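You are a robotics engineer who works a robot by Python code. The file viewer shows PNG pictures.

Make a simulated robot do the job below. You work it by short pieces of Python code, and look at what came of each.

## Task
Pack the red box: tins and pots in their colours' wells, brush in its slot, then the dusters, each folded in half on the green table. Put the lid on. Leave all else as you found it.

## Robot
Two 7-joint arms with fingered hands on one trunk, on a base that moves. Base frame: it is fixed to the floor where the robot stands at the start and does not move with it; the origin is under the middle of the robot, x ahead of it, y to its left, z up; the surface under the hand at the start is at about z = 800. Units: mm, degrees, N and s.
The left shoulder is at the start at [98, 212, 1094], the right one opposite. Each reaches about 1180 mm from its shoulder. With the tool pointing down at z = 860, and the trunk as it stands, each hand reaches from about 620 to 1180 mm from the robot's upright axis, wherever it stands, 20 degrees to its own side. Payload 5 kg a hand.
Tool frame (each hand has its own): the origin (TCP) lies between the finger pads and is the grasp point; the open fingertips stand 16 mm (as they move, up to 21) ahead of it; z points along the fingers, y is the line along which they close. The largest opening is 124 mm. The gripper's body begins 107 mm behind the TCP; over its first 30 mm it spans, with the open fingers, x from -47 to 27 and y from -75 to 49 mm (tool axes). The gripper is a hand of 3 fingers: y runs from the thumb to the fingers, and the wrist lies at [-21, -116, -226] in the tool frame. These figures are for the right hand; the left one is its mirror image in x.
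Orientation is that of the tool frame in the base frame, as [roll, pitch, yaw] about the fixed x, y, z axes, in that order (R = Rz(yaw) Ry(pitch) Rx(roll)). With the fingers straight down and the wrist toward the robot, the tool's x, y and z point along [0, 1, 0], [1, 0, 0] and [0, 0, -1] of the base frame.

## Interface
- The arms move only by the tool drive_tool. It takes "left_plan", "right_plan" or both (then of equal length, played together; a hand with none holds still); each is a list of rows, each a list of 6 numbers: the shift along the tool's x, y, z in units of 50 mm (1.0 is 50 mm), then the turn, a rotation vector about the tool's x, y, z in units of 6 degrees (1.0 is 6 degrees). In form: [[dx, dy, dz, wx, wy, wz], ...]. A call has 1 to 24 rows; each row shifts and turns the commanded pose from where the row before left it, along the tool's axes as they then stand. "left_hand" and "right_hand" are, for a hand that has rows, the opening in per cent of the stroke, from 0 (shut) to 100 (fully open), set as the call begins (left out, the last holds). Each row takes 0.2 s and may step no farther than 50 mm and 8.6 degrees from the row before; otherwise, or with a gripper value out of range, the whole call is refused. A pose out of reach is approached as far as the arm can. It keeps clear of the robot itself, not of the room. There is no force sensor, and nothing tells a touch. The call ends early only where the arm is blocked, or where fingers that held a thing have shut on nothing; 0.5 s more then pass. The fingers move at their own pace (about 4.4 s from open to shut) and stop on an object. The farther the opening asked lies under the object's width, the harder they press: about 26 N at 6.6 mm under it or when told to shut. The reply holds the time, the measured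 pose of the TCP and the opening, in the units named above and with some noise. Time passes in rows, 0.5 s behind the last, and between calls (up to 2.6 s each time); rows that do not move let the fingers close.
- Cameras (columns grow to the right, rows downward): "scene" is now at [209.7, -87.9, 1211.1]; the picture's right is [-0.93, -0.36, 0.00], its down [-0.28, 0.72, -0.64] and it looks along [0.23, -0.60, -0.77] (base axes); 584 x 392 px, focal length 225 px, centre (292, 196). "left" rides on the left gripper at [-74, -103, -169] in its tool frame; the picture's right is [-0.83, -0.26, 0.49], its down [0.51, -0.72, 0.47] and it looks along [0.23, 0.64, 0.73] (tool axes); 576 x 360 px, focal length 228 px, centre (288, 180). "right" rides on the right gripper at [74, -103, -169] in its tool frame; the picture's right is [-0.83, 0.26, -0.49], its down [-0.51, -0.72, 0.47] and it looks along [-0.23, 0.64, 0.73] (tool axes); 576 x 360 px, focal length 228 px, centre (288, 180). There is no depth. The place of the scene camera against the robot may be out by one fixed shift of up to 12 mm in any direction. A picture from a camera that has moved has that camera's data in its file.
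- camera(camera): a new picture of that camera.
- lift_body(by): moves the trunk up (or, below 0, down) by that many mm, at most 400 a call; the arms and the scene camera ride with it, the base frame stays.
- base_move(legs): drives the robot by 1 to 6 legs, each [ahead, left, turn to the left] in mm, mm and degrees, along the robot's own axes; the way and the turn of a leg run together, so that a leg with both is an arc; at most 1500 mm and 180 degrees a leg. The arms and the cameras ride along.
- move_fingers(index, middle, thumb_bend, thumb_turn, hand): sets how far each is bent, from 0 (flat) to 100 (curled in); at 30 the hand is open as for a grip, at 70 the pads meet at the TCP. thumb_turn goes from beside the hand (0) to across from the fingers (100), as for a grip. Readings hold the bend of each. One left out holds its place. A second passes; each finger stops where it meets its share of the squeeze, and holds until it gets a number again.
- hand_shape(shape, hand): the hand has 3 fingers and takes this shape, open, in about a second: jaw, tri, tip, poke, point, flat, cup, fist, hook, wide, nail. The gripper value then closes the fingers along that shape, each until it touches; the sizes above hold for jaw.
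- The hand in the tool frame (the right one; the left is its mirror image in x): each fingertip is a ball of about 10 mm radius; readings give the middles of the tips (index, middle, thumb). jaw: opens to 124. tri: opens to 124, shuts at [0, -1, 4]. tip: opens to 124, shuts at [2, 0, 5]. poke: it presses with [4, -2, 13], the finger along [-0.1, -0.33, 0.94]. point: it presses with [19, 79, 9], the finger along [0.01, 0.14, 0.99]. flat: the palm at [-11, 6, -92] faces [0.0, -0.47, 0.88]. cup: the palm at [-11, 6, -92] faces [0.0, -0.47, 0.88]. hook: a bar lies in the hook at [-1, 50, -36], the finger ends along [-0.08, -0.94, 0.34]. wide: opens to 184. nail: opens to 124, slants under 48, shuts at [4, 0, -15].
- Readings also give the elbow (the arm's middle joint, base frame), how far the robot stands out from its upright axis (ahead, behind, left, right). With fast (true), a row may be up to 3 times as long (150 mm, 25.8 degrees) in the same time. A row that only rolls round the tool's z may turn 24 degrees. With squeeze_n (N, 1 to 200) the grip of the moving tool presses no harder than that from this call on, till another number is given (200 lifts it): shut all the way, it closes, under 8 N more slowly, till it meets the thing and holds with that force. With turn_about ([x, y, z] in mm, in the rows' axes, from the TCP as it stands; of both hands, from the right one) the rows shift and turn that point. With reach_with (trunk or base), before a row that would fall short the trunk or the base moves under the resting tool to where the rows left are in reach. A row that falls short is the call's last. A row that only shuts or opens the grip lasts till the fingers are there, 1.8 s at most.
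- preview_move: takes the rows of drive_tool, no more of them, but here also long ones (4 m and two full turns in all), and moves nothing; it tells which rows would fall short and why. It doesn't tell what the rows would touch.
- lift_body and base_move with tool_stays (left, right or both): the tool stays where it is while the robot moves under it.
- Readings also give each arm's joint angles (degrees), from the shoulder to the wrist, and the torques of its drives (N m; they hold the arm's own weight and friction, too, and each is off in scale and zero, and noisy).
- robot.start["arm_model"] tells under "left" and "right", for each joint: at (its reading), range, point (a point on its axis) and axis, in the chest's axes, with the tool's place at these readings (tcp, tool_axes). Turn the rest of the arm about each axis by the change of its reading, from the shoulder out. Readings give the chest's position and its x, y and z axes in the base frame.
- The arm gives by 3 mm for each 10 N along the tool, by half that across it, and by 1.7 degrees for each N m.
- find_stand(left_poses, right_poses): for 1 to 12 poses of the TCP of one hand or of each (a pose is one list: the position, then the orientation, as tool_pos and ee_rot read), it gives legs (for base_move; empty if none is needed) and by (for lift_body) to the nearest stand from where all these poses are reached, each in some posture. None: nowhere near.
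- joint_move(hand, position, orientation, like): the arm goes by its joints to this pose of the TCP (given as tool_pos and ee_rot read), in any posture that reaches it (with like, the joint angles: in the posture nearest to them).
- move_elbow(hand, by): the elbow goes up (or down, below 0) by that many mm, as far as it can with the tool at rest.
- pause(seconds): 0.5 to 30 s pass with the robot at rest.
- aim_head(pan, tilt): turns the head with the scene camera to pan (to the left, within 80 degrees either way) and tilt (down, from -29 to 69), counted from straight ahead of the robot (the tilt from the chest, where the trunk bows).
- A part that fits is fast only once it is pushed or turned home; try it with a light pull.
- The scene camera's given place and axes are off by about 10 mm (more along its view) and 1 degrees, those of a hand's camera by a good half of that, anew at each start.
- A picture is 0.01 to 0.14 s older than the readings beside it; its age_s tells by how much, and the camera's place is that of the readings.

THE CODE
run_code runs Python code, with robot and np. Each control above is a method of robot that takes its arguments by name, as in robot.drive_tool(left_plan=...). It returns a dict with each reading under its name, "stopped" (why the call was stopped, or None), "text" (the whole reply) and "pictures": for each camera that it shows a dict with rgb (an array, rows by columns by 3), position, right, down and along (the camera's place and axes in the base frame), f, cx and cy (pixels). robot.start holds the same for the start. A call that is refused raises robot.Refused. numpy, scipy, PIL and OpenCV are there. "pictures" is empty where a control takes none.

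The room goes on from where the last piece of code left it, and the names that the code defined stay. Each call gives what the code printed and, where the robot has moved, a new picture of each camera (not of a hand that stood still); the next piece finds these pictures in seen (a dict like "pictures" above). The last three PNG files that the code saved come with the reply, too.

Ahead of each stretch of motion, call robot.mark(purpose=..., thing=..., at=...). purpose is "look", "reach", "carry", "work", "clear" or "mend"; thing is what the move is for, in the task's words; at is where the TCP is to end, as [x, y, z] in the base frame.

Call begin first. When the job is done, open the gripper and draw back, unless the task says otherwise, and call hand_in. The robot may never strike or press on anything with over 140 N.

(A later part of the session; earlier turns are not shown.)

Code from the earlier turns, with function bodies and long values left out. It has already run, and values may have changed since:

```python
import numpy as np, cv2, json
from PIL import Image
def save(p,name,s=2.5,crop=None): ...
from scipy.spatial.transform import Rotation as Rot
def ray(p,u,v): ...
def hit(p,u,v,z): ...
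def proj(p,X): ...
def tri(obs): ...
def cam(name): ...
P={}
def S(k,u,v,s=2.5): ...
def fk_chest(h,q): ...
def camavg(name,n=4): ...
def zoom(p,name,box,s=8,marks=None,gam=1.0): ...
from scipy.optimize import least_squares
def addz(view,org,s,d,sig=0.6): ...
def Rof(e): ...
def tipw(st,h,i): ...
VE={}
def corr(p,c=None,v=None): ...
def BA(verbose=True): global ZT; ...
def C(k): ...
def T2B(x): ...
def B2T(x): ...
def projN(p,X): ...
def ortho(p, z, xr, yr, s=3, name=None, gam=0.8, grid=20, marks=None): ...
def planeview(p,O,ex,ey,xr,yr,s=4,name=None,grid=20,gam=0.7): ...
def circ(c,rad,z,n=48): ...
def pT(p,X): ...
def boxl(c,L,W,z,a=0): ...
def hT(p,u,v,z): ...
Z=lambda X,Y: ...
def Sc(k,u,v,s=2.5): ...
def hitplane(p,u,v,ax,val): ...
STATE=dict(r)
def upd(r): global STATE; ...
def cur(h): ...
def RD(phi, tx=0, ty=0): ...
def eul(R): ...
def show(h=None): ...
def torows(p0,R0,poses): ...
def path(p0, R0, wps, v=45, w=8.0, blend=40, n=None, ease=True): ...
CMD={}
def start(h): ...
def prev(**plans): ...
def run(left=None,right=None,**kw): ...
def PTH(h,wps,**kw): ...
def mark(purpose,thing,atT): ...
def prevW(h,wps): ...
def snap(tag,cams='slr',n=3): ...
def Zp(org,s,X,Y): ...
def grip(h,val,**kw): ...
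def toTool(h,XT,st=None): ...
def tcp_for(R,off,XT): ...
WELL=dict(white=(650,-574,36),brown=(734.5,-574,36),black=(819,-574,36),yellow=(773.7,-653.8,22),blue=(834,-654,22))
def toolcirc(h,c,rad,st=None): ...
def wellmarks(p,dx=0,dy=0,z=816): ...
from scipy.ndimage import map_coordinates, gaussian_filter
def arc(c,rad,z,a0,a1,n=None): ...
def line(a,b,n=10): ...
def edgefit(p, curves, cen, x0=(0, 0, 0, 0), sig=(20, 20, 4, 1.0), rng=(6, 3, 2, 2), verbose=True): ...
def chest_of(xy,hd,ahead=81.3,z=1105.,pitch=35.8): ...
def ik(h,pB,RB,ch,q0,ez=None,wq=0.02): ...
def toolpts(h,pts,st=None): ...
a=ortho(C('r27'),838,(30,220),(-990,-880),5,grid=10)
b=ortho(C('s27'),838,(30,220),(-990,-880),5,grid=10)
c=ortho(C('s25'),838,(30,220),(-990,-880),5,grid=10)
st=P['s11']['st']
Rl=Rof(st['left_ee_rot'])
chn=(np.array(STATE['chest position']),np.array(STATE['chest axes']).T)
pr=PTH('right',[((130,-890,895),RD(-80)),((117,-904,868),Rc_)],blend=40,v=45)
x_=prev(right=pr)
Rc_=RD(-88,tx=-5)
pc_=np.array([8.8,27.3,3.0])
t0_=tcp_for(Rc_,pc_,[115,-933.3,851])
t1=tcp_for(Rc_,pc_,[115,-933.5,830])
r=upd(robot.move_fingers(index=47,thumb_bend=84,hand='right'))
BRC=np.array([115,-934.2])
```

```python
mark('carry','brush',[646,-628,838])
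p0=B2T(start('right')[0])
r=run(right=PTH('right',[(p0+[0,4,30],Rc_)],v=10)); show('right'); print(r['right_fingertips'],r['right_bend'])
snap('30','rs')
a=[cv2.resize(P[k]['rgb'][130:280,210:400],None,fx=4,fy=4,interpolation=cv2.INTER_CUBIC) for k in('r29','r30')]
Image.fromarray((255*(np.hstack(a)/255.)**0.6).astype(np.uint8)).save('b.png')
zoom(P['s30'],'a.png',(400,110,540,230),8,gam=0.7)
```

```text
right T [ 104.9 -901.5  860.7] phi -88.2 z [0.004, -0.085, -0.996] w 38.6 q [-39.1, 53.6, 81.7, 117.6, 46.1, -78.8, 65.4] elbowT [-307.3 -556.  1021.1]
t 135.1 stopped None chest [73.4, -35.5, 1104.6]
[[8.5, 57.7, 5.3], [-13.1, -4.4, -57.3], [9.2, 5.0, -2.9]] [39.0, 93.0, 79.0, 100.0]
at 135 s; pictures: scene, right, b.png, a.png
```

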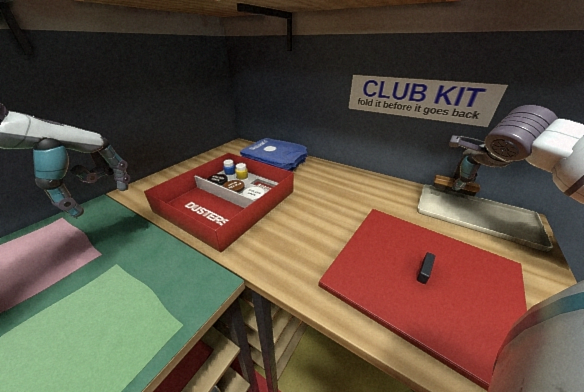

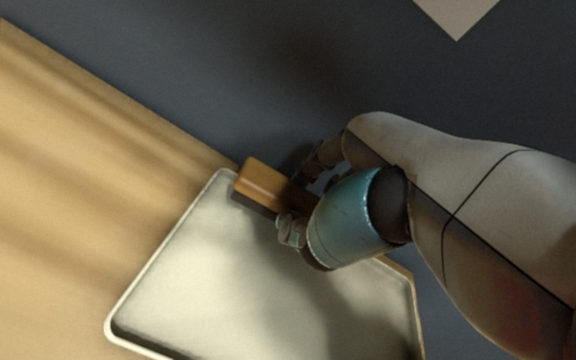

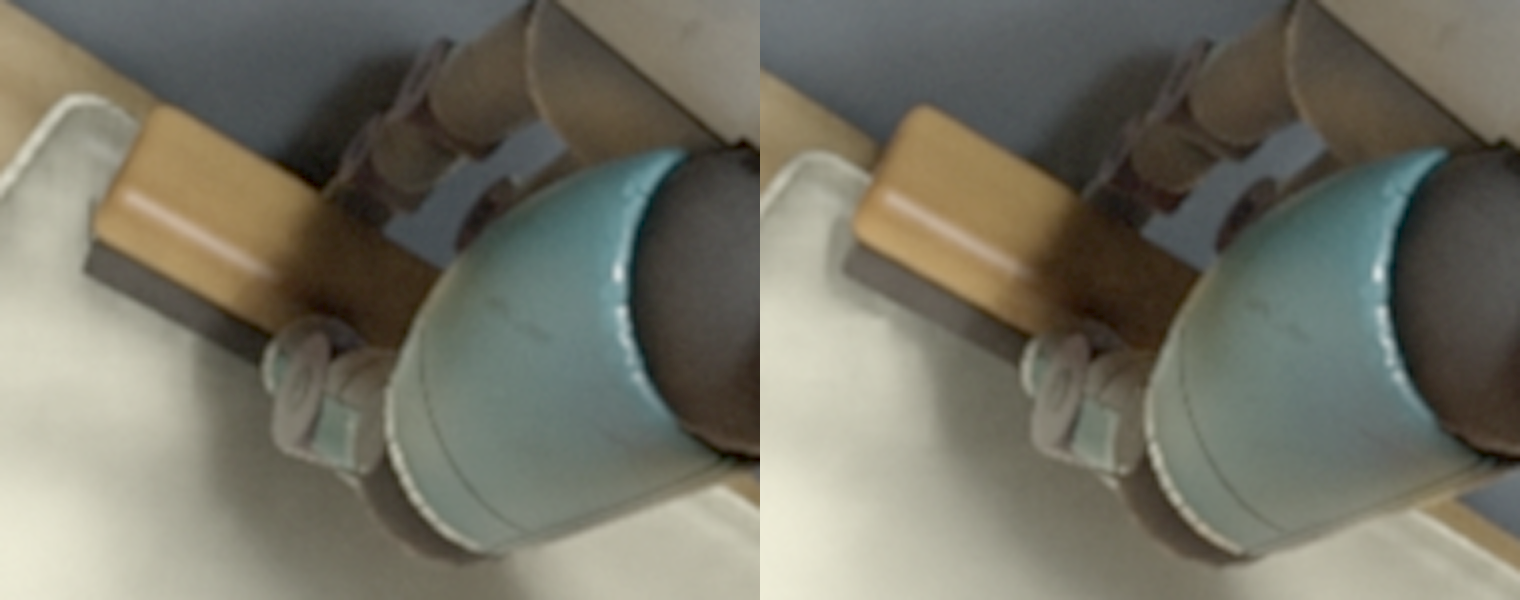

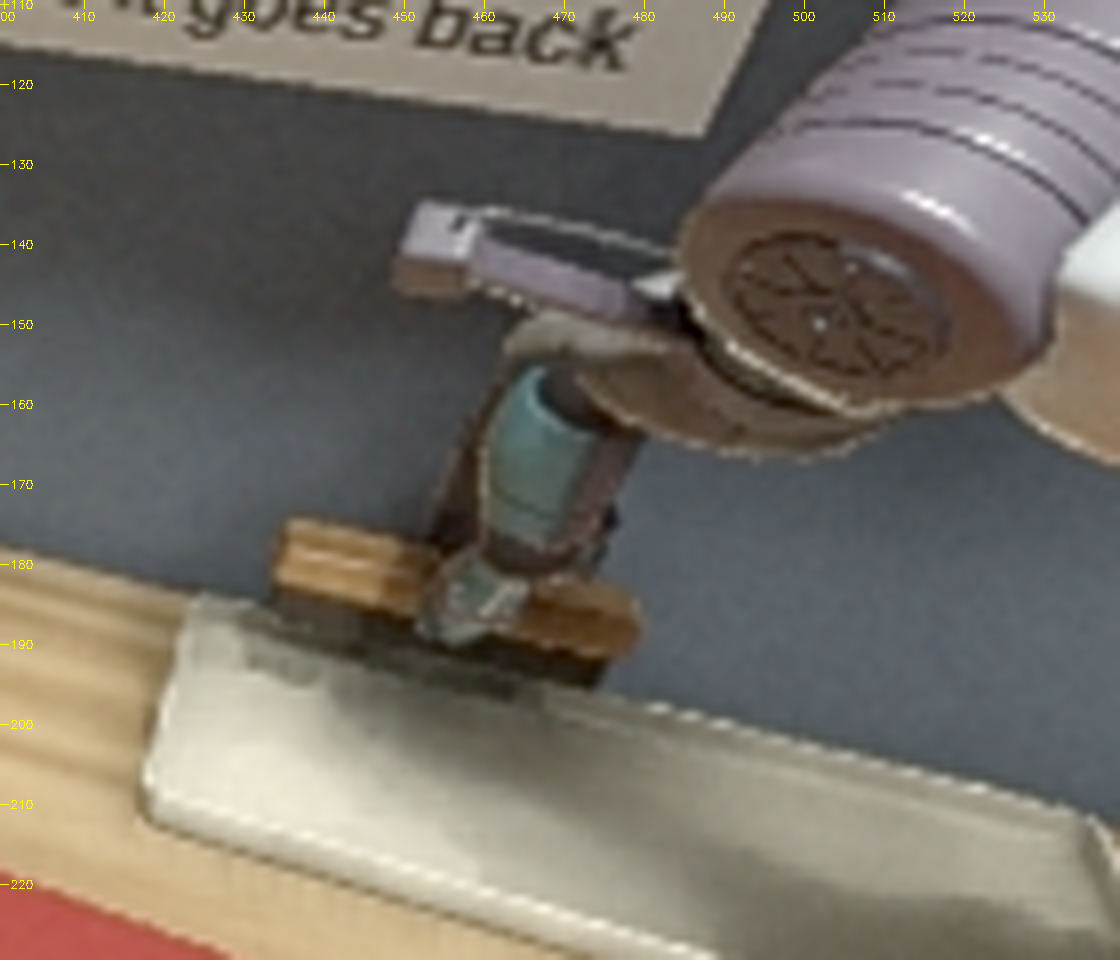

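```python
def brushcurves(x):
    # x: centre of wood top in tool frame + rotvec deg; brush axes: X long, Y across, Z down
    R=Rot.from_rotvec(np.radians(x[3:])).as_matrix()
    cs=[line((20,16.6,1),(55,16.6,1),8),line((25,-17.6,14.5),(55,-17.6,14.5),7),line((22,-13.6,34),(55,-13.6,34),7),line((58.5,-12,1),(58.5,12,1),6),line((57.3,-13.6,24),(57.3,-13.6,32),3)]
    return [c@R.T+x[:3] for c in cs]
def fitbrush(k,x0):
    p=C(k);st=P[k]['st'];im=gaussian_filter(p['rgb'].astype(float),(0.6,0.6,0));x=np.array(x0,float)
    pr_=lambda x:[projN(p,toolpts('right',c,st)) for c in brushcurves(x)]
    for R_ in (3,2,1.5):
        U=pr_(x);Tn=np.vstack([np.gradient(u,axis=0) for u in U]);U=np.vstack(U);Nn=np.stack([-Tn[:,1],Tn[:,0]],1);Nn/=np.linalg.norm(Nn,axis=1)[:,None]
        ts=np.arange(-R_,R_+.01,.25);S_=U[:,None]+ts[None,:,None]*Nn[:,None]
        v=np.stack([map_coordinates(im[...,c],[S_[...,1],S_[...,0]],order=3) for c in range(3)],-1);E=S_[np.arange(len(U)),np.linalg.norm(np.gradient(v,axis=1),axis=2).argmax(1)]
        s=least_squares(lambda x:np.concatenate([((np.vstack(pr_(x))-E)*Nn).sum(1)/.5,(x-x0)/np.array([3,2,1.5,3,1.5,3])*2]),x,loss='cauchy');x=s.x
    print(x,np.median(np.abs(s.fun[:-6]))*.5);return x,pr_(x)
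xb,m=fitbrush('r30',np.array([9,33,-4.5,9,0,0.]))
zoom(P['r30'],'a.png',(215,140,330,250),8,gam=0.6,marks=m)
for X,R_ in [((400,-740,925),RD(-90,tx=-3)),((646,-628,922),RD(-90,tx=-4)),((646,-628,895),RD(-90,tx=-7)),((646,-628,840),RD(-90,tx=-7))]:
    print(ik('right',T2B(X),R_,chn,np.array([-40,90,85,100,70,-70,70.]),ez=1110))
```

```text
[ 8.9 33.  -5.8  7.4  0.3 -1. ] 0.19407253044233536
(array([ -38.7,   90.4,   81.6,  121.2,   54. , -105. ,   98.8]), 0.016895239184173558, array([ -52.6, -701.5, 1096.4]))
(array([ -50.3,  123.5,   90.6,  100.1,   54.6, -110.7,  109.9]), 0.010429935446702981, array([ 219.5, -673.7, 1111.2]))
(array([ -49.8,  124. ,   85.9,  101.1,   52.4, -109.3,  112.9]), 0.010816198361101486, array([ 223. , -672.2, 1110.8]))
(array([ -49.1,  124.6,   78.3,  100.9,   52.9, -103.9,  117.5]), 0.011378241283790834, array([ 226.8, -670.7, 1110.1]))
at 135 s; pictures: a.png
```

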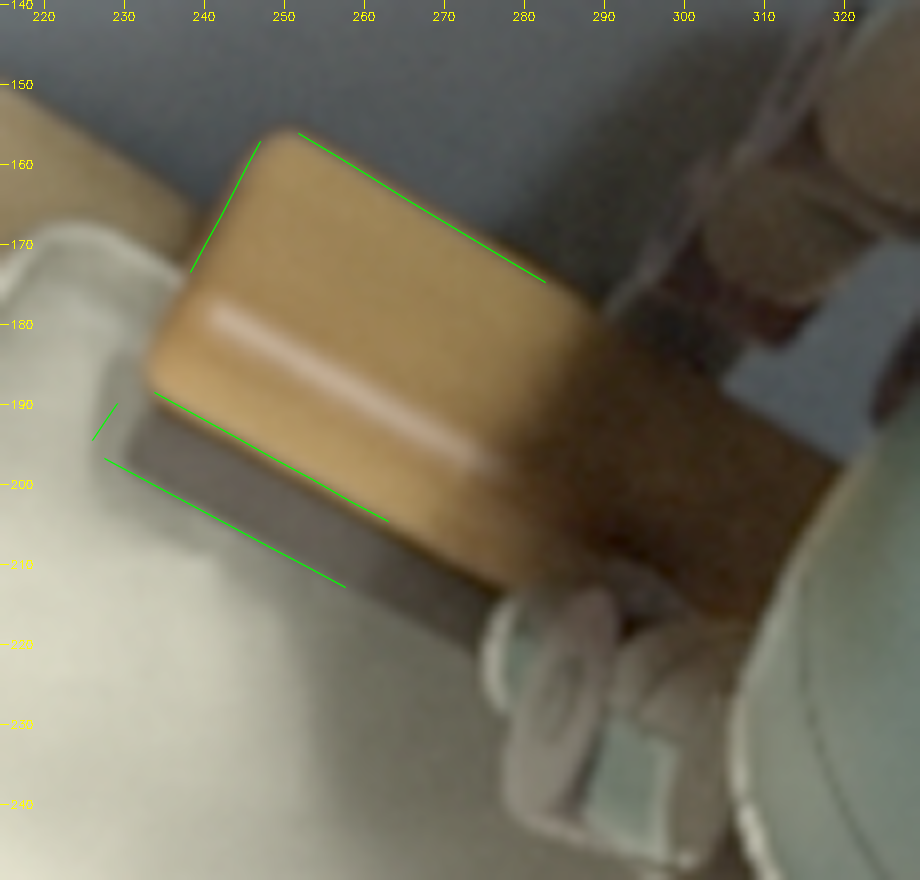

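```python
Rbx=Rot.from_rotvec(np.radians(xb[3:])).as_matrix(); botr=xb[:3]+Rbx@[0,0,34]; print(botr)
Rs=RD(-91,tx=-6)
print('brush long axis in table',np.round(B2T(Rs@Rbx[:,0]),3).tolist(),np.round(B2T(Rs@Rbx[:,2]),3).tolist())
Rs=RD(-91.2,tx=-6) if B2T(Rs@Rbx[:,0])[1]>0 else RD(-89.4,tx=-6)
print('brush long axis in table',np.round(B2T(Rs@Rbx[:,0]),3).tolist())
tg=tcp_for(Rs,botr,[655,-657,876]);print(tg)
pr=PTH('right',[((130,-880,900),RD(-85,tx=-4)),((400,-730,922),RD(-78,tx=-3)),((tg[0]-25,tg[1]-5,920),RD(-87,tx=-3)),(tg,Rs)],blend=35,v=42)
print(len(pr)); x_=prev(right=pr)
if 'every row is in reach' in x_['text']:
    r=run(right=pr); show('right'); print(r['right_fingertips'])
    snap('31')
    p=C('r31')
    zoom(p,'a.png',(110,90,380,360),4,gam=0.7,marks=wellmarks(p,0,-4)+[projN(p,toolpts('right',c)) for c in brushcurves(xb)])
    zoom(P['l31'],'b.png',(240,0,440,140),6,gam=0.7)
```

```text
[ 9.1 28.6 27.9]
brush long axis in table [1.0, -0.0, 0.005] [0.005, 0.024, -1.0]
brush long axis in table [1.0, 0.028, 0.005]
[ 645.6 -625.7  900.8]
17
every row is in reach
right fingertips at the last pose, as now bent (base frame): [[520.0, -791.0, 902.0], [510.0, -720.0, 957.0], [529.0, -738.0, 904.0]]
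right T [ 645.7 -625.3  900.9] phi -89.4 z [0.003, -0.105, -0.995] w 38.6 q [-39.0, 124.7, 72.5, 101.5, 59.2, -103.7, 115.9] elbowT [ 220.8 -668.  1158.9]
t 139.0 stopped None chest [73.7, -35.7, 1102.9]
[[8.5, 57.7, 5.3], [-13.1, -4.4, -57.3], [9.2, 5.0, -2.9]]
at 139 s; pictures: scene, right, a.png, b.png
```

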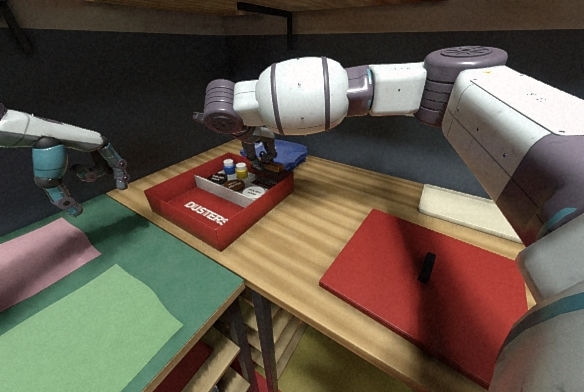

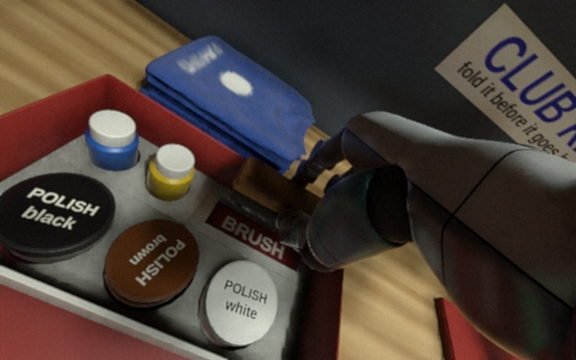

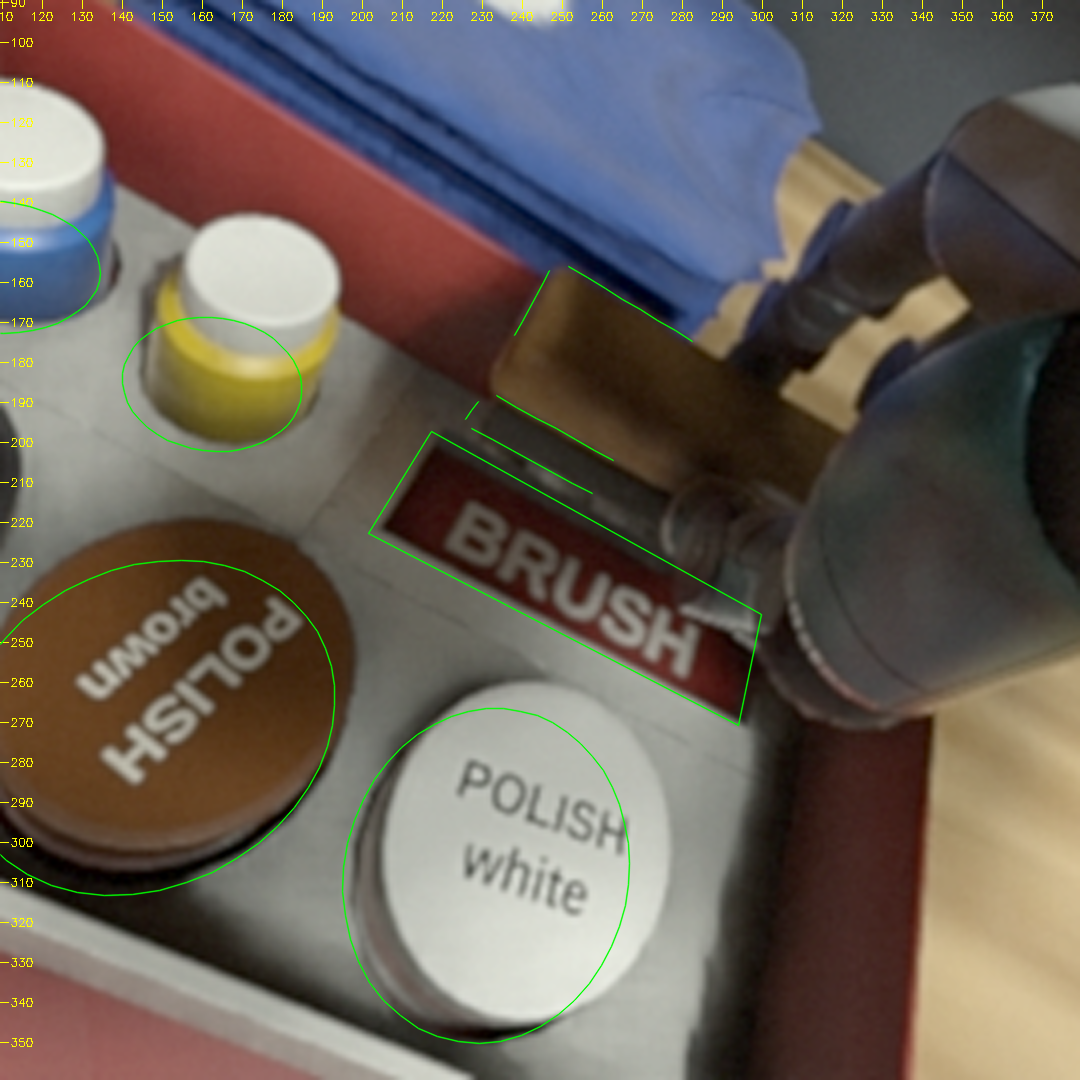

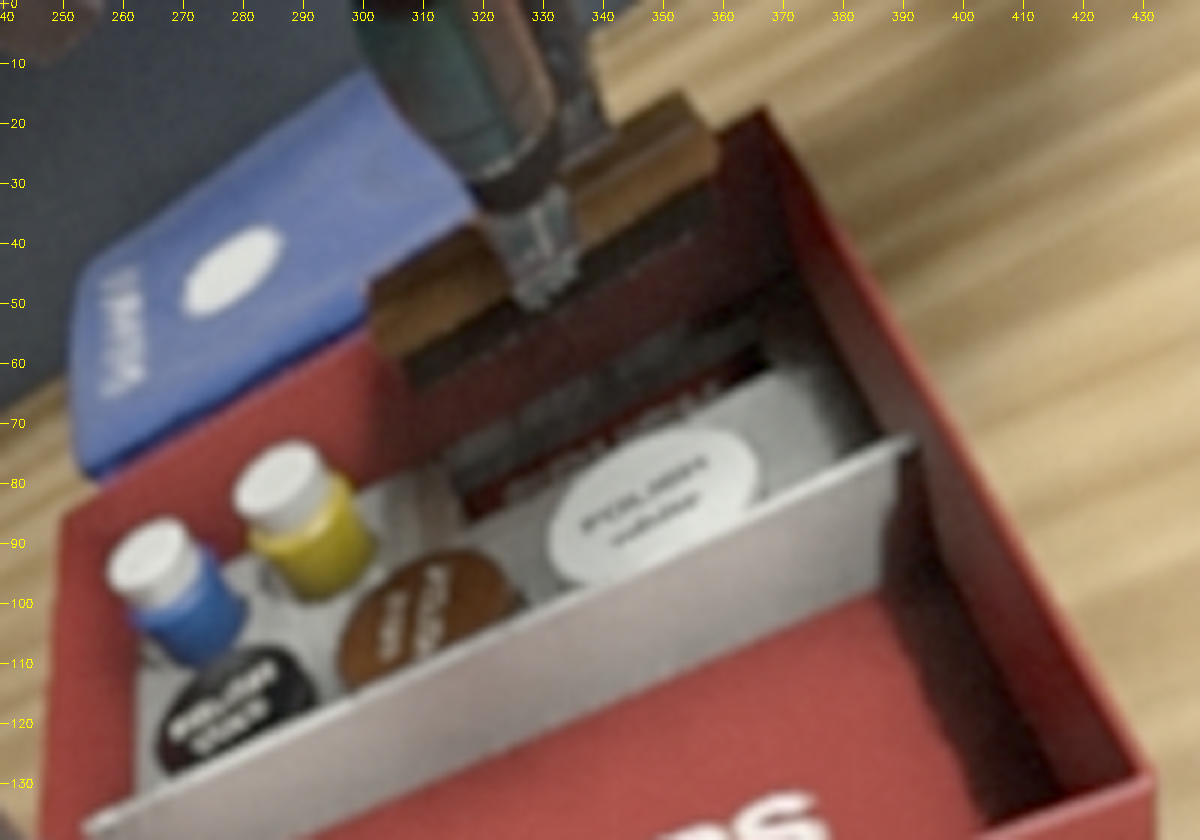

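```python
cv_=[line((600,-634.5,816),(715,-634.5,816),14),line((717.3,-638,816),(717.3,-662,816),6),arc(WELL['yellow'],22,816,20,150),line((740,-691.5,816),(752,-691.5,816),4),line((795,-691.5,816),(815,-691.5,816),4)]
x,m=edgefit(p,cv_,(655,-654),x0=(-3,-5.5,0,-0.5),sig=(20,20,1.5,0.7),rng=(2.5,1.5,1.5))
zoom(p,'a.png',(110,120,330,300),5,gam=0.6,marks=m)
Rs=RD(-91.2+x[3],tx=-6.5)
cx_,cy_=655+x[0],-654.2+x[1]+2
t0_=tcp_for(Rs,botr,[cx_,cy_+1,862]);t1=tcp_for(Rs,botr,[cx_,cy_,807]);print(t1)
if abs(x[0]+3)<2.5 and abs(x[1]+5.5)<2.5:
    run(right=PTH('right',[(t0_,Rs),(t1,Rs)],v=11,blend=5)); show('right');print(STATE['right_fingertips'])
    snap('32','rl',2); p=C('r32')
    zoom(p,'b.png',(150,90,380,300),4,gam=0.6,marks=wellmarks(p,x[0],x[1],816+x[2]))
    zoom(P['l32'],'c.png',(240,0,440,140),6,gam=0.7)
```

```text
fit [-2.54, -5.18, 0.9, -0.99] med res 0.025712996781067296
[ 644.6 -625.5  831.5]
right T [ 645.4 -623.3  834.5] phi -92.0 z [-0.001, -0.122, -0.993] w 38.3 q [-43.0, 126.3, 69.3, 100.6, 57.3, -101.3, 122.2] elbowT [ 236.4 -664.  1138. ]
t 140.8 stopped None chest [73.3, -34.9, 1102.8]
[[8.7, 56.8, 4.9], [-13.1, -4.4, -57.3], [8.8, 4.3, -3.5]]
at 141 s; pictures: scene, right, a.png, b.png, c.png
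```

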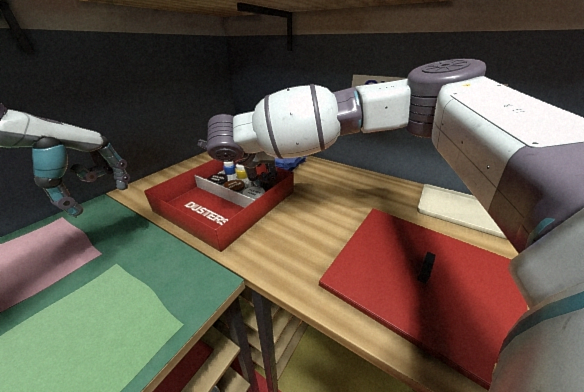

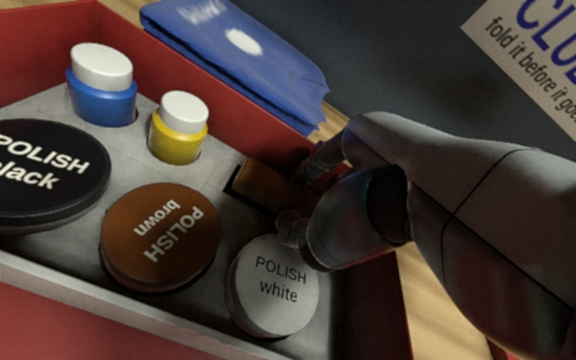

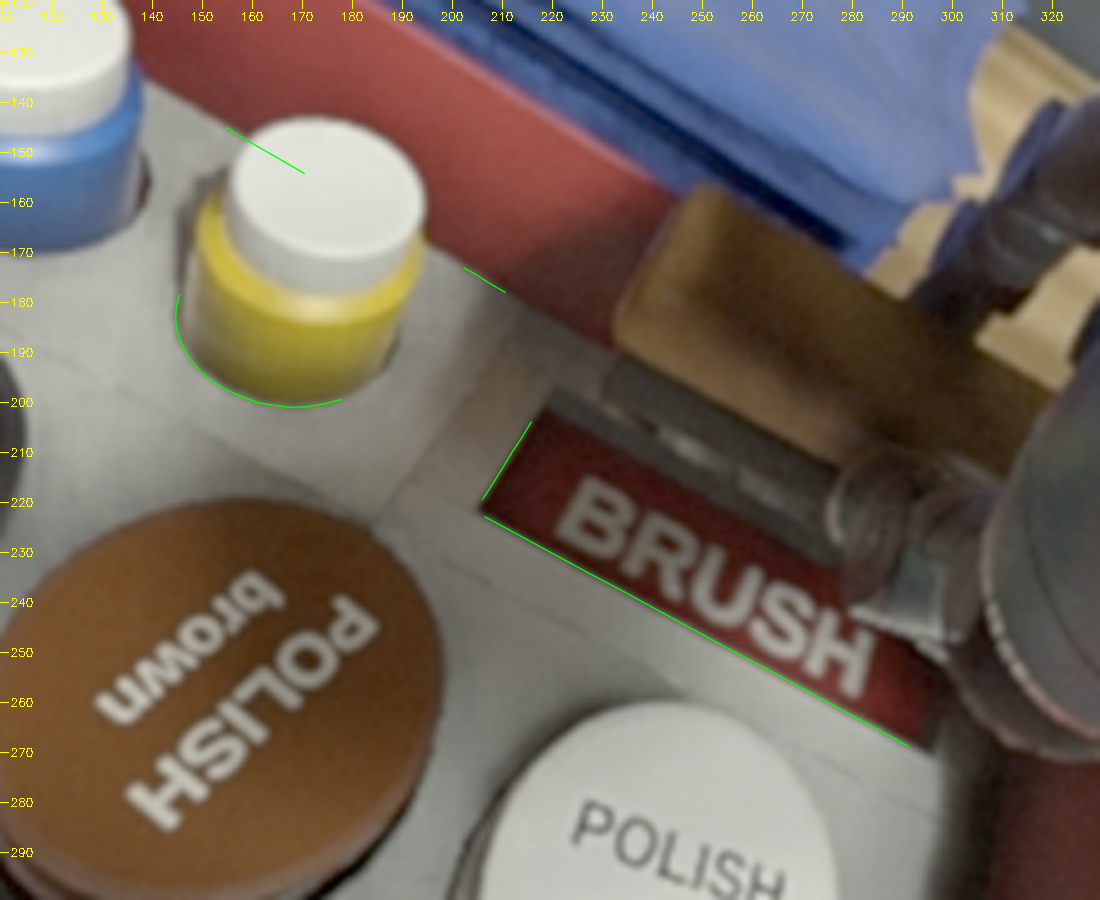

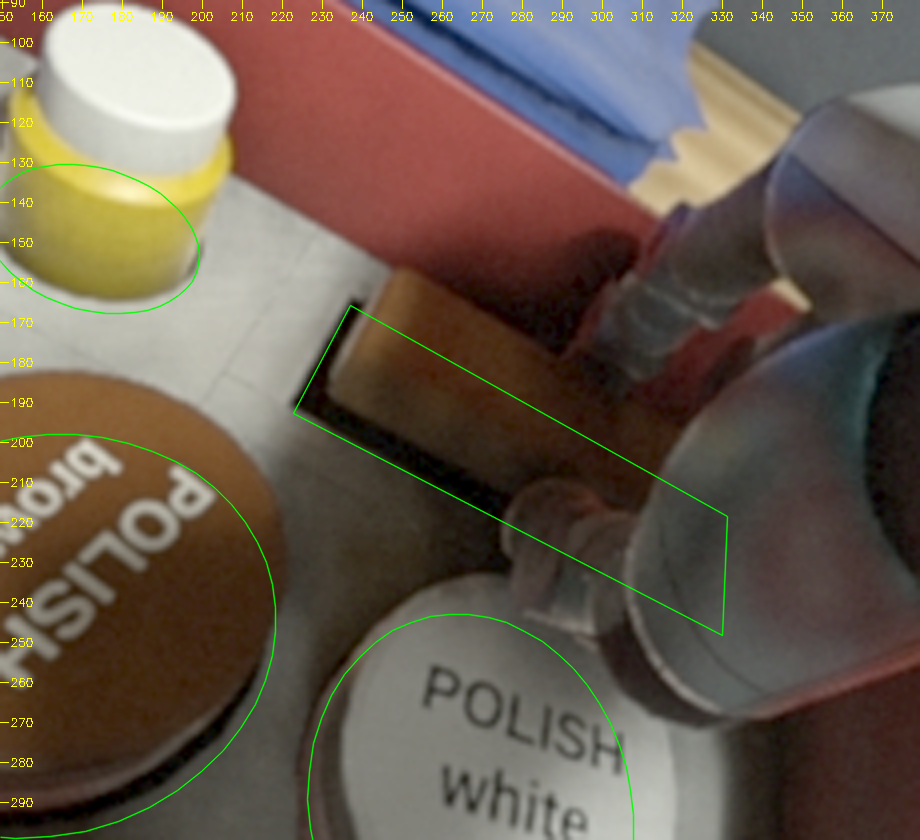

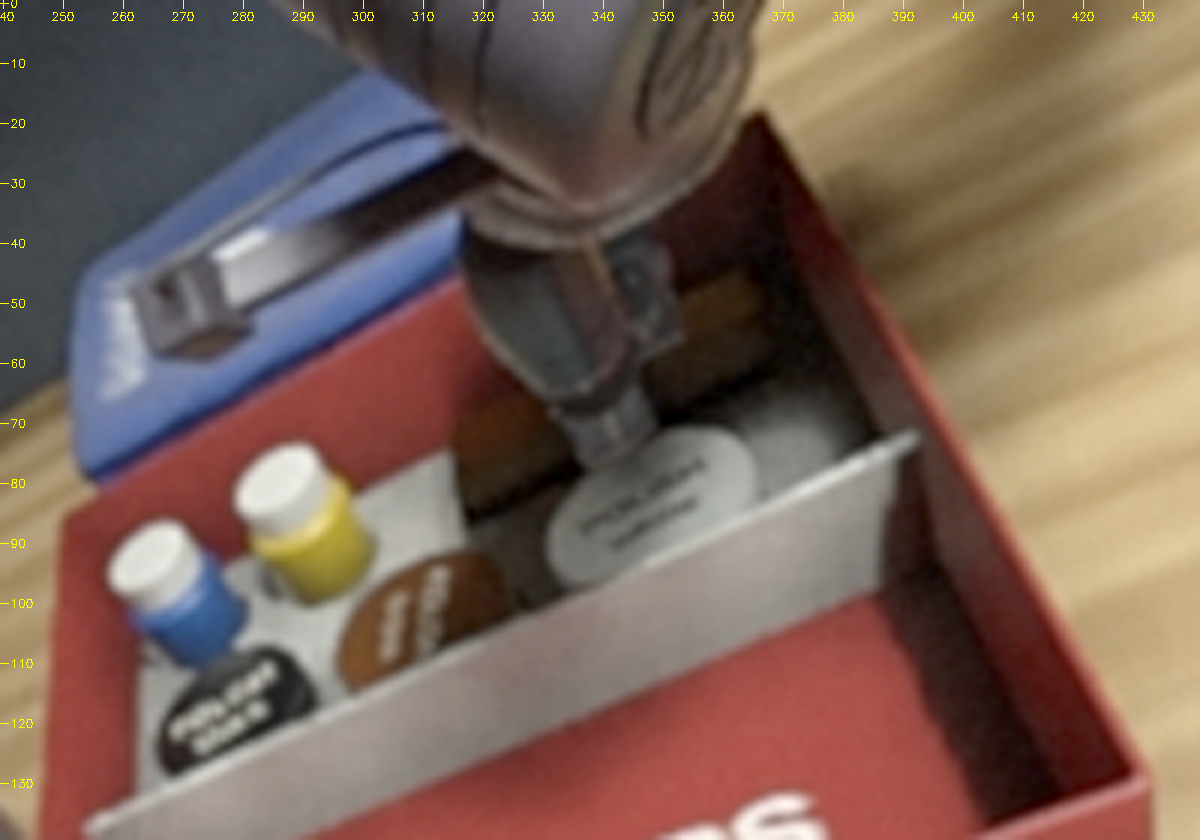

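```python
mark('clear','brush',[640,-615,925])
r=upd(robot.move_fingers(thumb_bend=75,hand='right')); print(r['right_fingertips'],r['right_bend'])
p0=B2T(start('right')[0])
r=run(right=PTH('right',[(p0+[0,0.5,25],Rs),(p0+[0,5,85],RD(-88,tx=-3))],v=18,blend=10)); show('right')
snap('33')
zoom(P['r33'],'a.png',(0,80,380,360),3,gam=0.6)
zoom(P['l33'],'c.png',(240,0,440,140),6,gam=0.7)
```

```text
[[7.6, 51.7, 6.2], [-13.1, -4.4, -57.3], [7.3, -4.4, -0.3]] [42.0, 93.0, 75.0, 99.0]
right T [ 644.6 -620.2  916.8] phi -88.2 z [0.004, -0.056, -0.998] w 55.4 q [-37.0, 124.1, 72.5, 101.4, 62.3, -102.6, 113.9] elbowT [ 214.  -670.3 1168. ]
t 144.0 stopped None chest [73.6, -35.6, 1102.9]
at 144 s; pictures: scene, right, a.png, c.png
```

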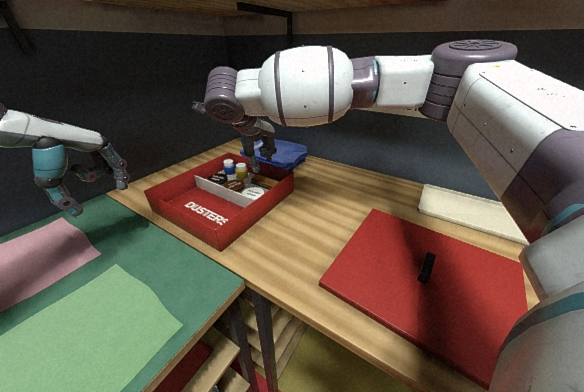

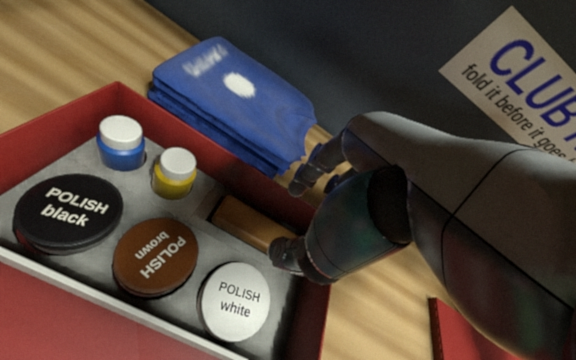

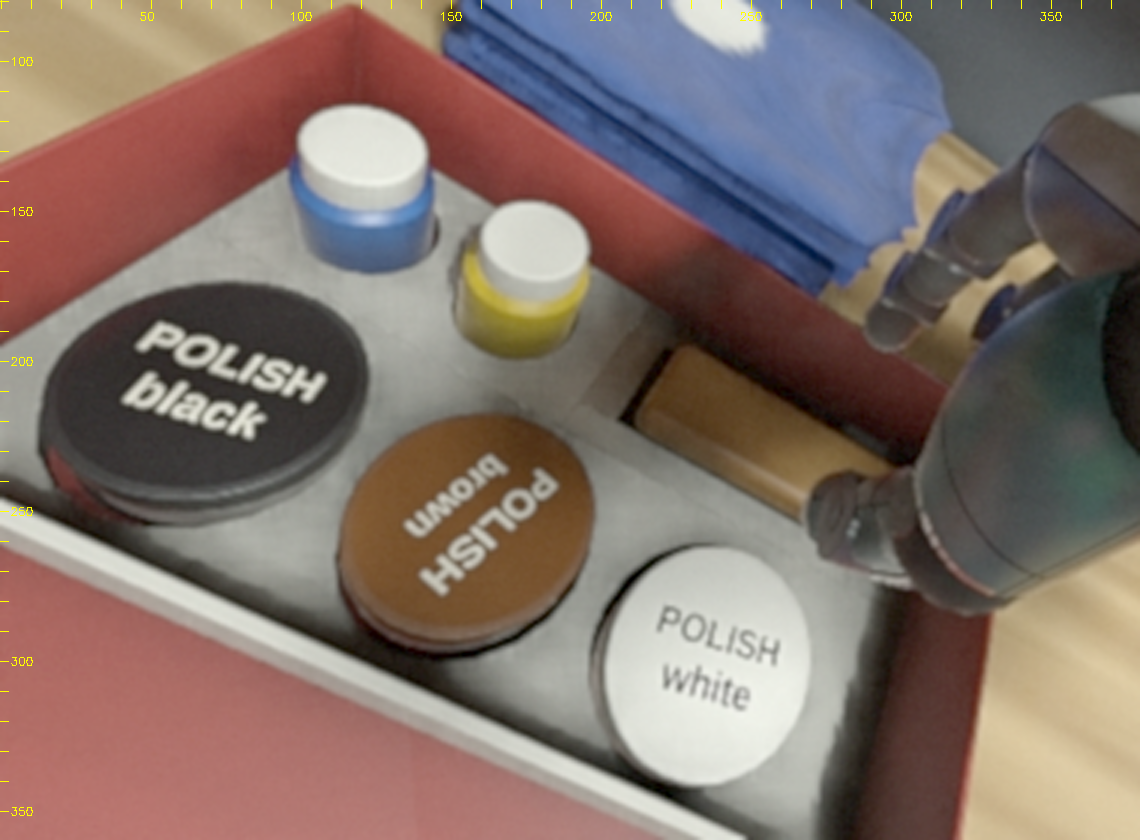

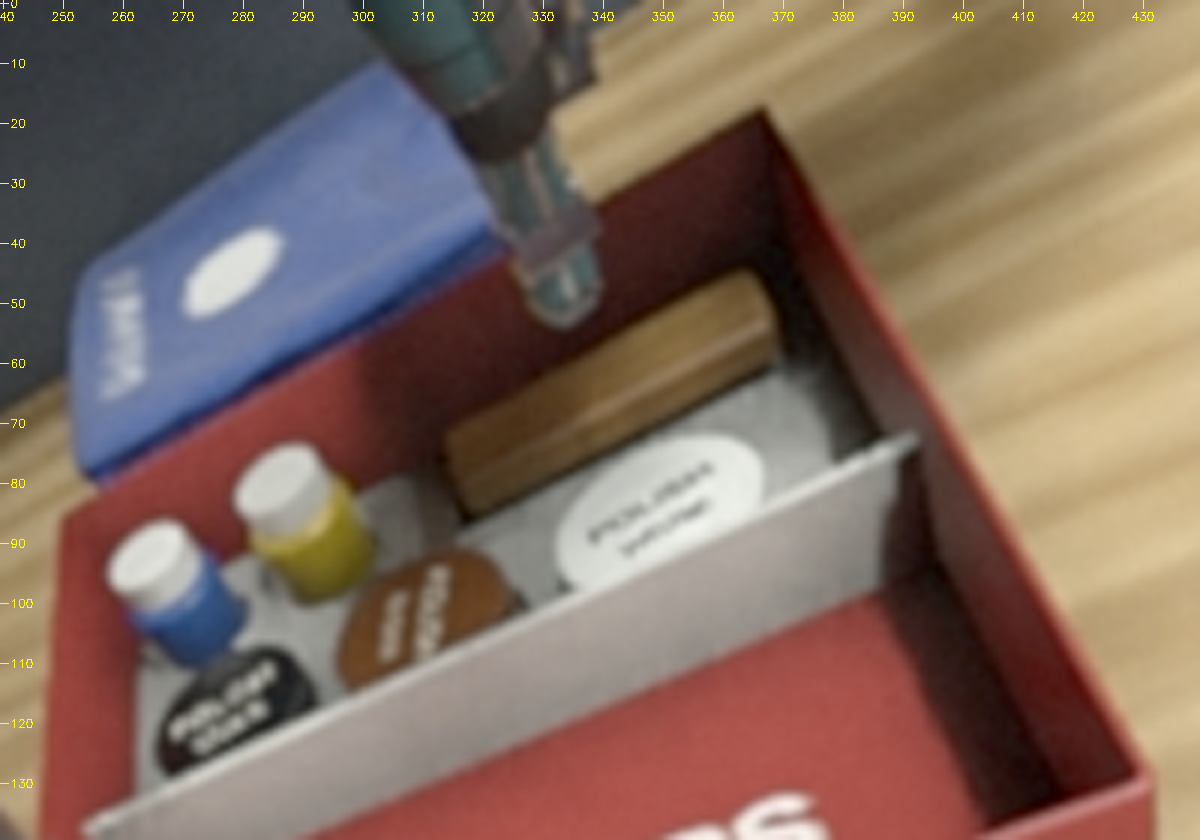

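```python
chn=(np.array(STATE['chest position']),np.array(STATE['chest axes']).T)
qn=np.array([125,40,80,100,-70,-70,0.])
print('left now',STATE['left_joint angles'])
def fkT(h,q,ch=None):
    pc,Rc=ch or chn; p,R,pts,ax=fk_chest(h,q); return B2T(Rc@p+pc),Rc@R,B2T(Rc@pts[3]+pc)
for q0 in ([125,40,80,100,-70,-70,0.],[125,40,-80,100,70,-70,0.]):
    print(ik('right',T2B((520,-190,900)),RD(90),chn,np.array(q0),ez=1080))
```

```text
left now [120.4, 31.8, -68.6, 97.6, 84.9, -71.8, 4.1]
(array([ 166. ,  -21. ,  145. ,  124.2, -100. , -106.6,  170. ]), 132.24112914207006, array([ 431.6, -180.8, 1361.2]))
(array([123. ,  50.2, -81.9, 122. , 113. , -65.5, -37.4]), 0.013023424106095242, array([ 267.7, -651.1, 1078.9]))
at 144 s; pictures: none, as the robot has not moved
```

```python
def simswing(qa,qb):
    pa=fkT('right',qa)[0];pb=fkT('right',qb)[0];d=(pb-pa)/np.linalg.norm(pb-pa)
    for t in np.linspace(0,1,9):
        q=qa+(qb-qa)*t;p,R,el=fkT('right',q);s=np.clip((p-pa)@d,0,np.linalg.norm(pb-pa));print('  %.2f'%t,p,'dev %.0f'%np.linalg.norm(p-pa-s*d),'z',np.round(B2T(R[:,2]),2).tolist(),'el',el)
for Xa,pha,Xb,phb in [((440,-520,990),10,(450,-400,990),60),((400,-480,980),40,(400,-440,980),55)]:
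    qa,e,el=ik('right',T2B(Xa),RD(pha),chn,np.array([-40,100,75,115,70,-70,40.]),ez=1100);print(qa,e,el)
    qb,e,el=ik('right',T2B(Xb),RD(phb),chn,np.array([125,70,-85,125,90,-70,0.]),ez=1100);print(qb,e,el)
    simswing(qa,qb)
```

```text
[-34.2  87.6  88.8 129.5  93.  -68.8  13.7] 0.012378243981649748 [ -74.9 -696.3 1095.9]
[125.2  79.4 -71.7 126.  117.5 -71.3 -28.3] 0.008335321719618675 [  31.6 -709.7 1100.9]
  0.00 [ 440. -520.  990.] dev 0 z [-0.0, -0.0, -1.0] el [ -74.9 -696.3 1095.9]
  0.12 [ 433.  -516.   983.9] dev 10 z [-0.01, 0.02, -1.0] el [ -77.9 -695.5 1084.3]
  0.25 [ 430.2 -506.1  978. ] dev 16 z [-0.01, 0.04, -1.0] el [ -74.6 -695.9 1070.5]
  0.38 [ 431.8 -490.4  973.6] dev 20 z [-0.01, 0.06, -1.0] el [ -64.2 -697.6 1057.6]
  0.50 [ 436.4 -470.2  971.8] dev 20 z [-0.01, 0.08, -1.0] el [ -47.1 -700.3 1049. ]
  0.62 [ 442.3 -447.8  973. ] dev 17 z [-0.0, 0.08, -1.0] el [ -25.4 -703.6 1047.9]
  0.75 [ 447.5 -426.4  976.8] dev 13 z [-0.0, 0.07, -1.0] el [  -2.4 -706.8 1056.1]
  0.88 [ 450.3 -409.5  982.7] dev 7 z [-0.0, 0.04, -1.0] el [  17.9 -709.1 1074.2]
  1.00 [ 450. -400.  990.] dev 0 z [-0.0, -0.0, -1.0] el [  31.6 -709.7 1100.9]
[-39.3  86.3  92.4 129.3 112.2 -68.7 -19.4] 0.020576555430400902 [ -85.7 -693.6 1093.8]
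[130.6  89.4 -78.1 129.3 118.9 -70.4 -30.5] 0.008962190022031219 [ -51.1 -701.3 1101.8]
  0.00 [ 400. -480.  980.] dev 0 z [-0.0, -0.0, -1.0] el [ -85.7 -693.6 1093.8]
  0.12 [ 402.4 -470.4  977.4] dev 4 z [0.0, 0.02, -1.0] el [ -78.4 -695.4 1085.3]
  0.25 [ 405.2 -460.4  976.1] dev 7 z [0.01, 0.03, -1.0] el [ -69.3 -697.5 1080.9]
  0.38 [ 407.5 -451.5  975.9] dev 9 z [0.01, 0.03, -1.0] el [ -60.4 -699.5 1080.6]
  0.50 [ 408.5 -444.7  976.5] dev 9 z [0.01, 0.03, -1.0] el [ -53.2 -701.  1083.7]
  0.62 [ 408.2 -440.5  977.5] dev 9 z [0.0, 0.02, -1.0] el [ -48.7 -701.9 1088.7]
  0.75 [ 406.4 -438.8  978.6] dev 7 z [0.0, 0.01, -1.0] el [ -47.1 -702.2 1094.3]
  0.88 [ 403.5 -439.   979.5] dev 4 z [0.0, 0.0, -1.0] el [ -48.2 -701.9 1099. ]
  1.00 [ 400. -440.  980.] dev 0 z [-0.0, -0.0, -1.0] el [ -51.1 -701.3 1101.8]
at 144 s; pictures: none, as the robot has not moved
```

```python
qa,e,el=ik('right',T2B((470,-530,985)),RD(0),chn,np.array([-37,100,75,115,70,-70,40.]),ez=1130);print(qa,e,el)
qb,e,el=ik('right',T2B((515,-215,900)),RD(90),chn,np.array([125,55,-82,122,110,-70,-30.]),ez=1090);print(qb,e,el)
simswing(qa,qb)
pr=PTH('right',[((590,-585,965),RD(-60)),((470,-530,985),RD(0))],blend=60)
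x_=prev(right=pr)
if 'every row is in reach' in x_['text']:
    mark('reach','green duster',[515,-215,900])
    r=run(right=pr,right_hand=36); show('right'); print(r['right_fingertips'],r['right_shape'])
    try:
        r=upd(robot.joint_move(hand='right',position=T2B((515,-215,900)).tolist(),orientation=eul(RD(90)).tolist(),like=qb.tolist())); CMD.clear(); show(); print(r['text'].split('\n')[-1])
    except robot.Refused as ex: print('refused',ex)
    upd(robot.aim_head(pan=3,tilt=45))
    snap('34')
    ortho(C('s34'),802,(440,1120),(-380,480),1.5,'a.png',grid=50)
```

```text
[-19.   91.   71.8 128.4  85.2 -69.2  26.3] 0.07307789063630796 [ -49.2 -701.6 1106.5]
[125.   53.3 -84.3 122.  115.4 -65.2 -40.9] 0.0031376078350172604 [ 245.2 -662.8 1089.6]
  0.00 [ 470. -530.  985.] dev 0 z [-0.0, -0.0, -1.0] el [ -49.2 -701.6 1106.5]
  0.12 [ 448.4 -541.2  959.8] dev 35 z [-0.02, 0.05, -1.0] el [ -74.  -696.3 1076. ]
  0.25 [ 443.  -527.5  931.9] dev 58 z [-0.02, 0.12, -0.99] el [ -77.1 -692.2 1033.3]
  0.38 [ 454.8 -489.   908.9] dev 67 z [-0.02, 0.19, -0.98] el [ -54.4 -689.8  989.9]
  0.50 [ 477.1 -430.6  897. ] dev 60 z [-0.01, 0.24, -0.97] el [  -7.4 -688.7  957.8]
  0.62 [ 499.6 -361.   896.3] dev 42 z [-0.01, 0.26, -0.97] el [  57.3 -687.4  947.6]
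  0.75 [ 513.6 -292.4  901. ] dev 21 z [-0.02, 0.23, -0.97] el [ 129.2 -684.1  965.9]
  0.88 [ 517.2 -239.1  903.3] dev 6 z [-0.02, 0.14, -0.99] el [ 195.9 -676.6 1014.4]
  1.00 [ 515. -215.  900.] dev 0 z [-0.0, -0.0, -1.0] el [ 245.2 -662.8 1089.6]
every row is in reach
right fingertips at the last pose, as now bent (base frame): [[419.0, -608.0, 979.0], [360.0, -618.0, 1042.0], [349.0, -598.0, 981.0]]
right T [ 470.1 -529.9  985. ] phi -0.1 z [0.003, -0.005, -1.0] w 44.7 q [-25.9, 91.0, 78.6, 128.6, 84.7, -69.3, 26.6] elbowT [ -49.8 -701.6 1106.2]
t 146.9 stopped None chest [73.5, -35.7, 1103.2]
[[1.3, 32.7, 5.1], [-13.1, -4.4, -57.3], [0.0, -33.1, 4.0]] tip
left T [ 735.  -242.5  979.3] phi -75.9 z [0.004, -0.001, -1.0] w 70.5 q [120.3, 31.8, -68.8, 97.6, 84.8, -71.7, 4.0] elbowT [ 618.3  280.7 1064.1]
right T [ 515.2 -215.1  900.1] phi 90.1 z [0.003, 0.002, -1.0] w 44.7 q [122.2, 53.1, -81.3, 122.1, 114.2, -66.5, -40.4] elbowT [ 245.2 -662.4 1077.9]
t 156.1 stopped None chest [73.1, -35.6, 1104.2]
head pan, tilt: [-42.0, 34.9]
at 158 s; pictures: scene, right, a.png
```

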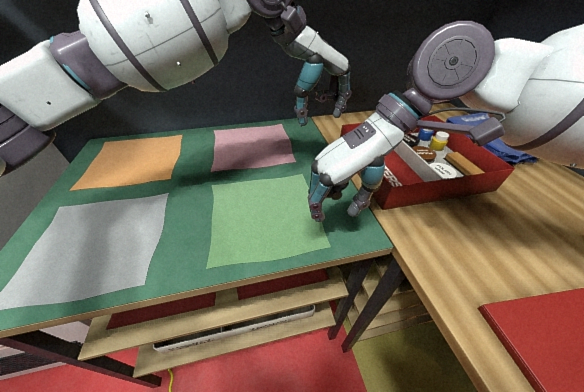

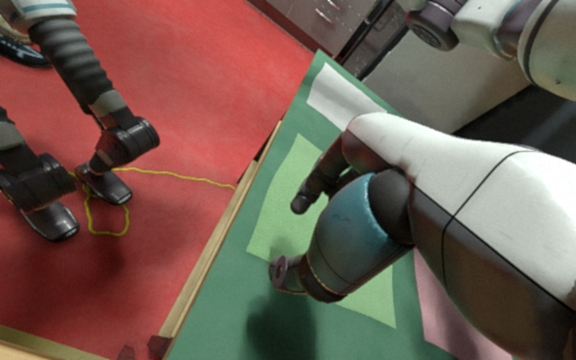

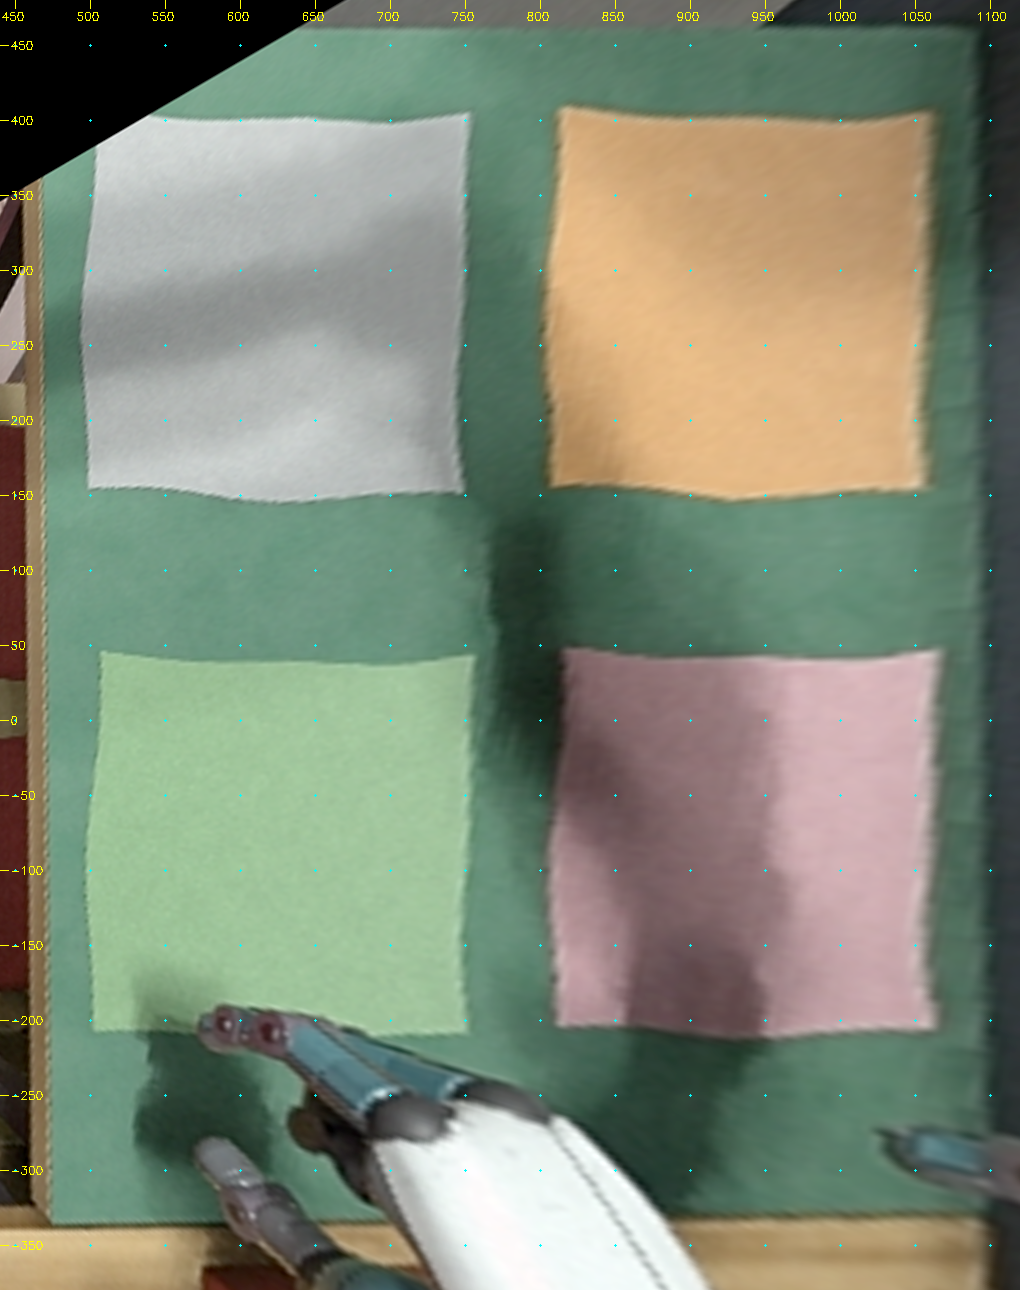

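```python
RL=RD(-90,tx=-1); RR=RD(90,tx=-1)
def both(wl,wr,**kw):
    a=PTH('left',wl,**kw);b=PTH('right',wr,**kw);n=max(len(a),len(b))
    kw=dict(kw,n=n); return PTH('left',wl,**kw),PTH('right',wr,**kw)
def ok(pl,pr):
    x_=robot.preview_move(left_plan=torows(*start('left'),pl)[:24],right_plan=torows(*start('right'),pr)[:24])
    good='every row is in reach' in x_['text']
    if not good: print(x_['text'])
    return good
pl,pr=both([((737,-178,835),RL)],[((516,-178,835),RR)],v=32)
if ok(pl,pr):
    mark('reach','green duster',[737,-176,815])
    r=run(left=pl,right=pr,left_hand=30,right_hand=30); show(); print(r['left_fingertips'],r['right_fingertips'])
    snap('35')
    a=ortho(C('l35'),802,(460,900),(-340,80),2,grid=20);b=ortho(C('r35'),802,(400,840),(-340,80),2,grid=20)
    Image.fromarray(np.hstack([a,b])).save('a.png')
```

```text
left T [ 737.  -177.8  835.5] phi -90.0 z [0.002, -0.017, -1.0] w 36.8 q [108.6, 39.3, -70.0, 99.2, 90.2, -64.5, -19.8] elbowT [588.4 344.4 985.2]
right T [ 515.9 -177.4  835.1] phi 90.0 z [-0.004, 0.016, -1.0] w 37.7 q [117.9, 49.7, -84.9, 122.7, 107.7, -60.8, -38.3] elbowT [ 269.  -649.1 1046.9]
t 159.4 stopped None chest [73.8, -35.7, 1102.2]
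[[-1.3, 26.7, 4.4], [13.1, -3.6, -57.0], [-0.4, -28.3, 2.2]] [[1.5, 28.5, 5.4], [-12.2, -4.6, -56.1], [-0.2, -29.5, 2.5]]
at 159 s; pictures: scene, right, left, a.png
```

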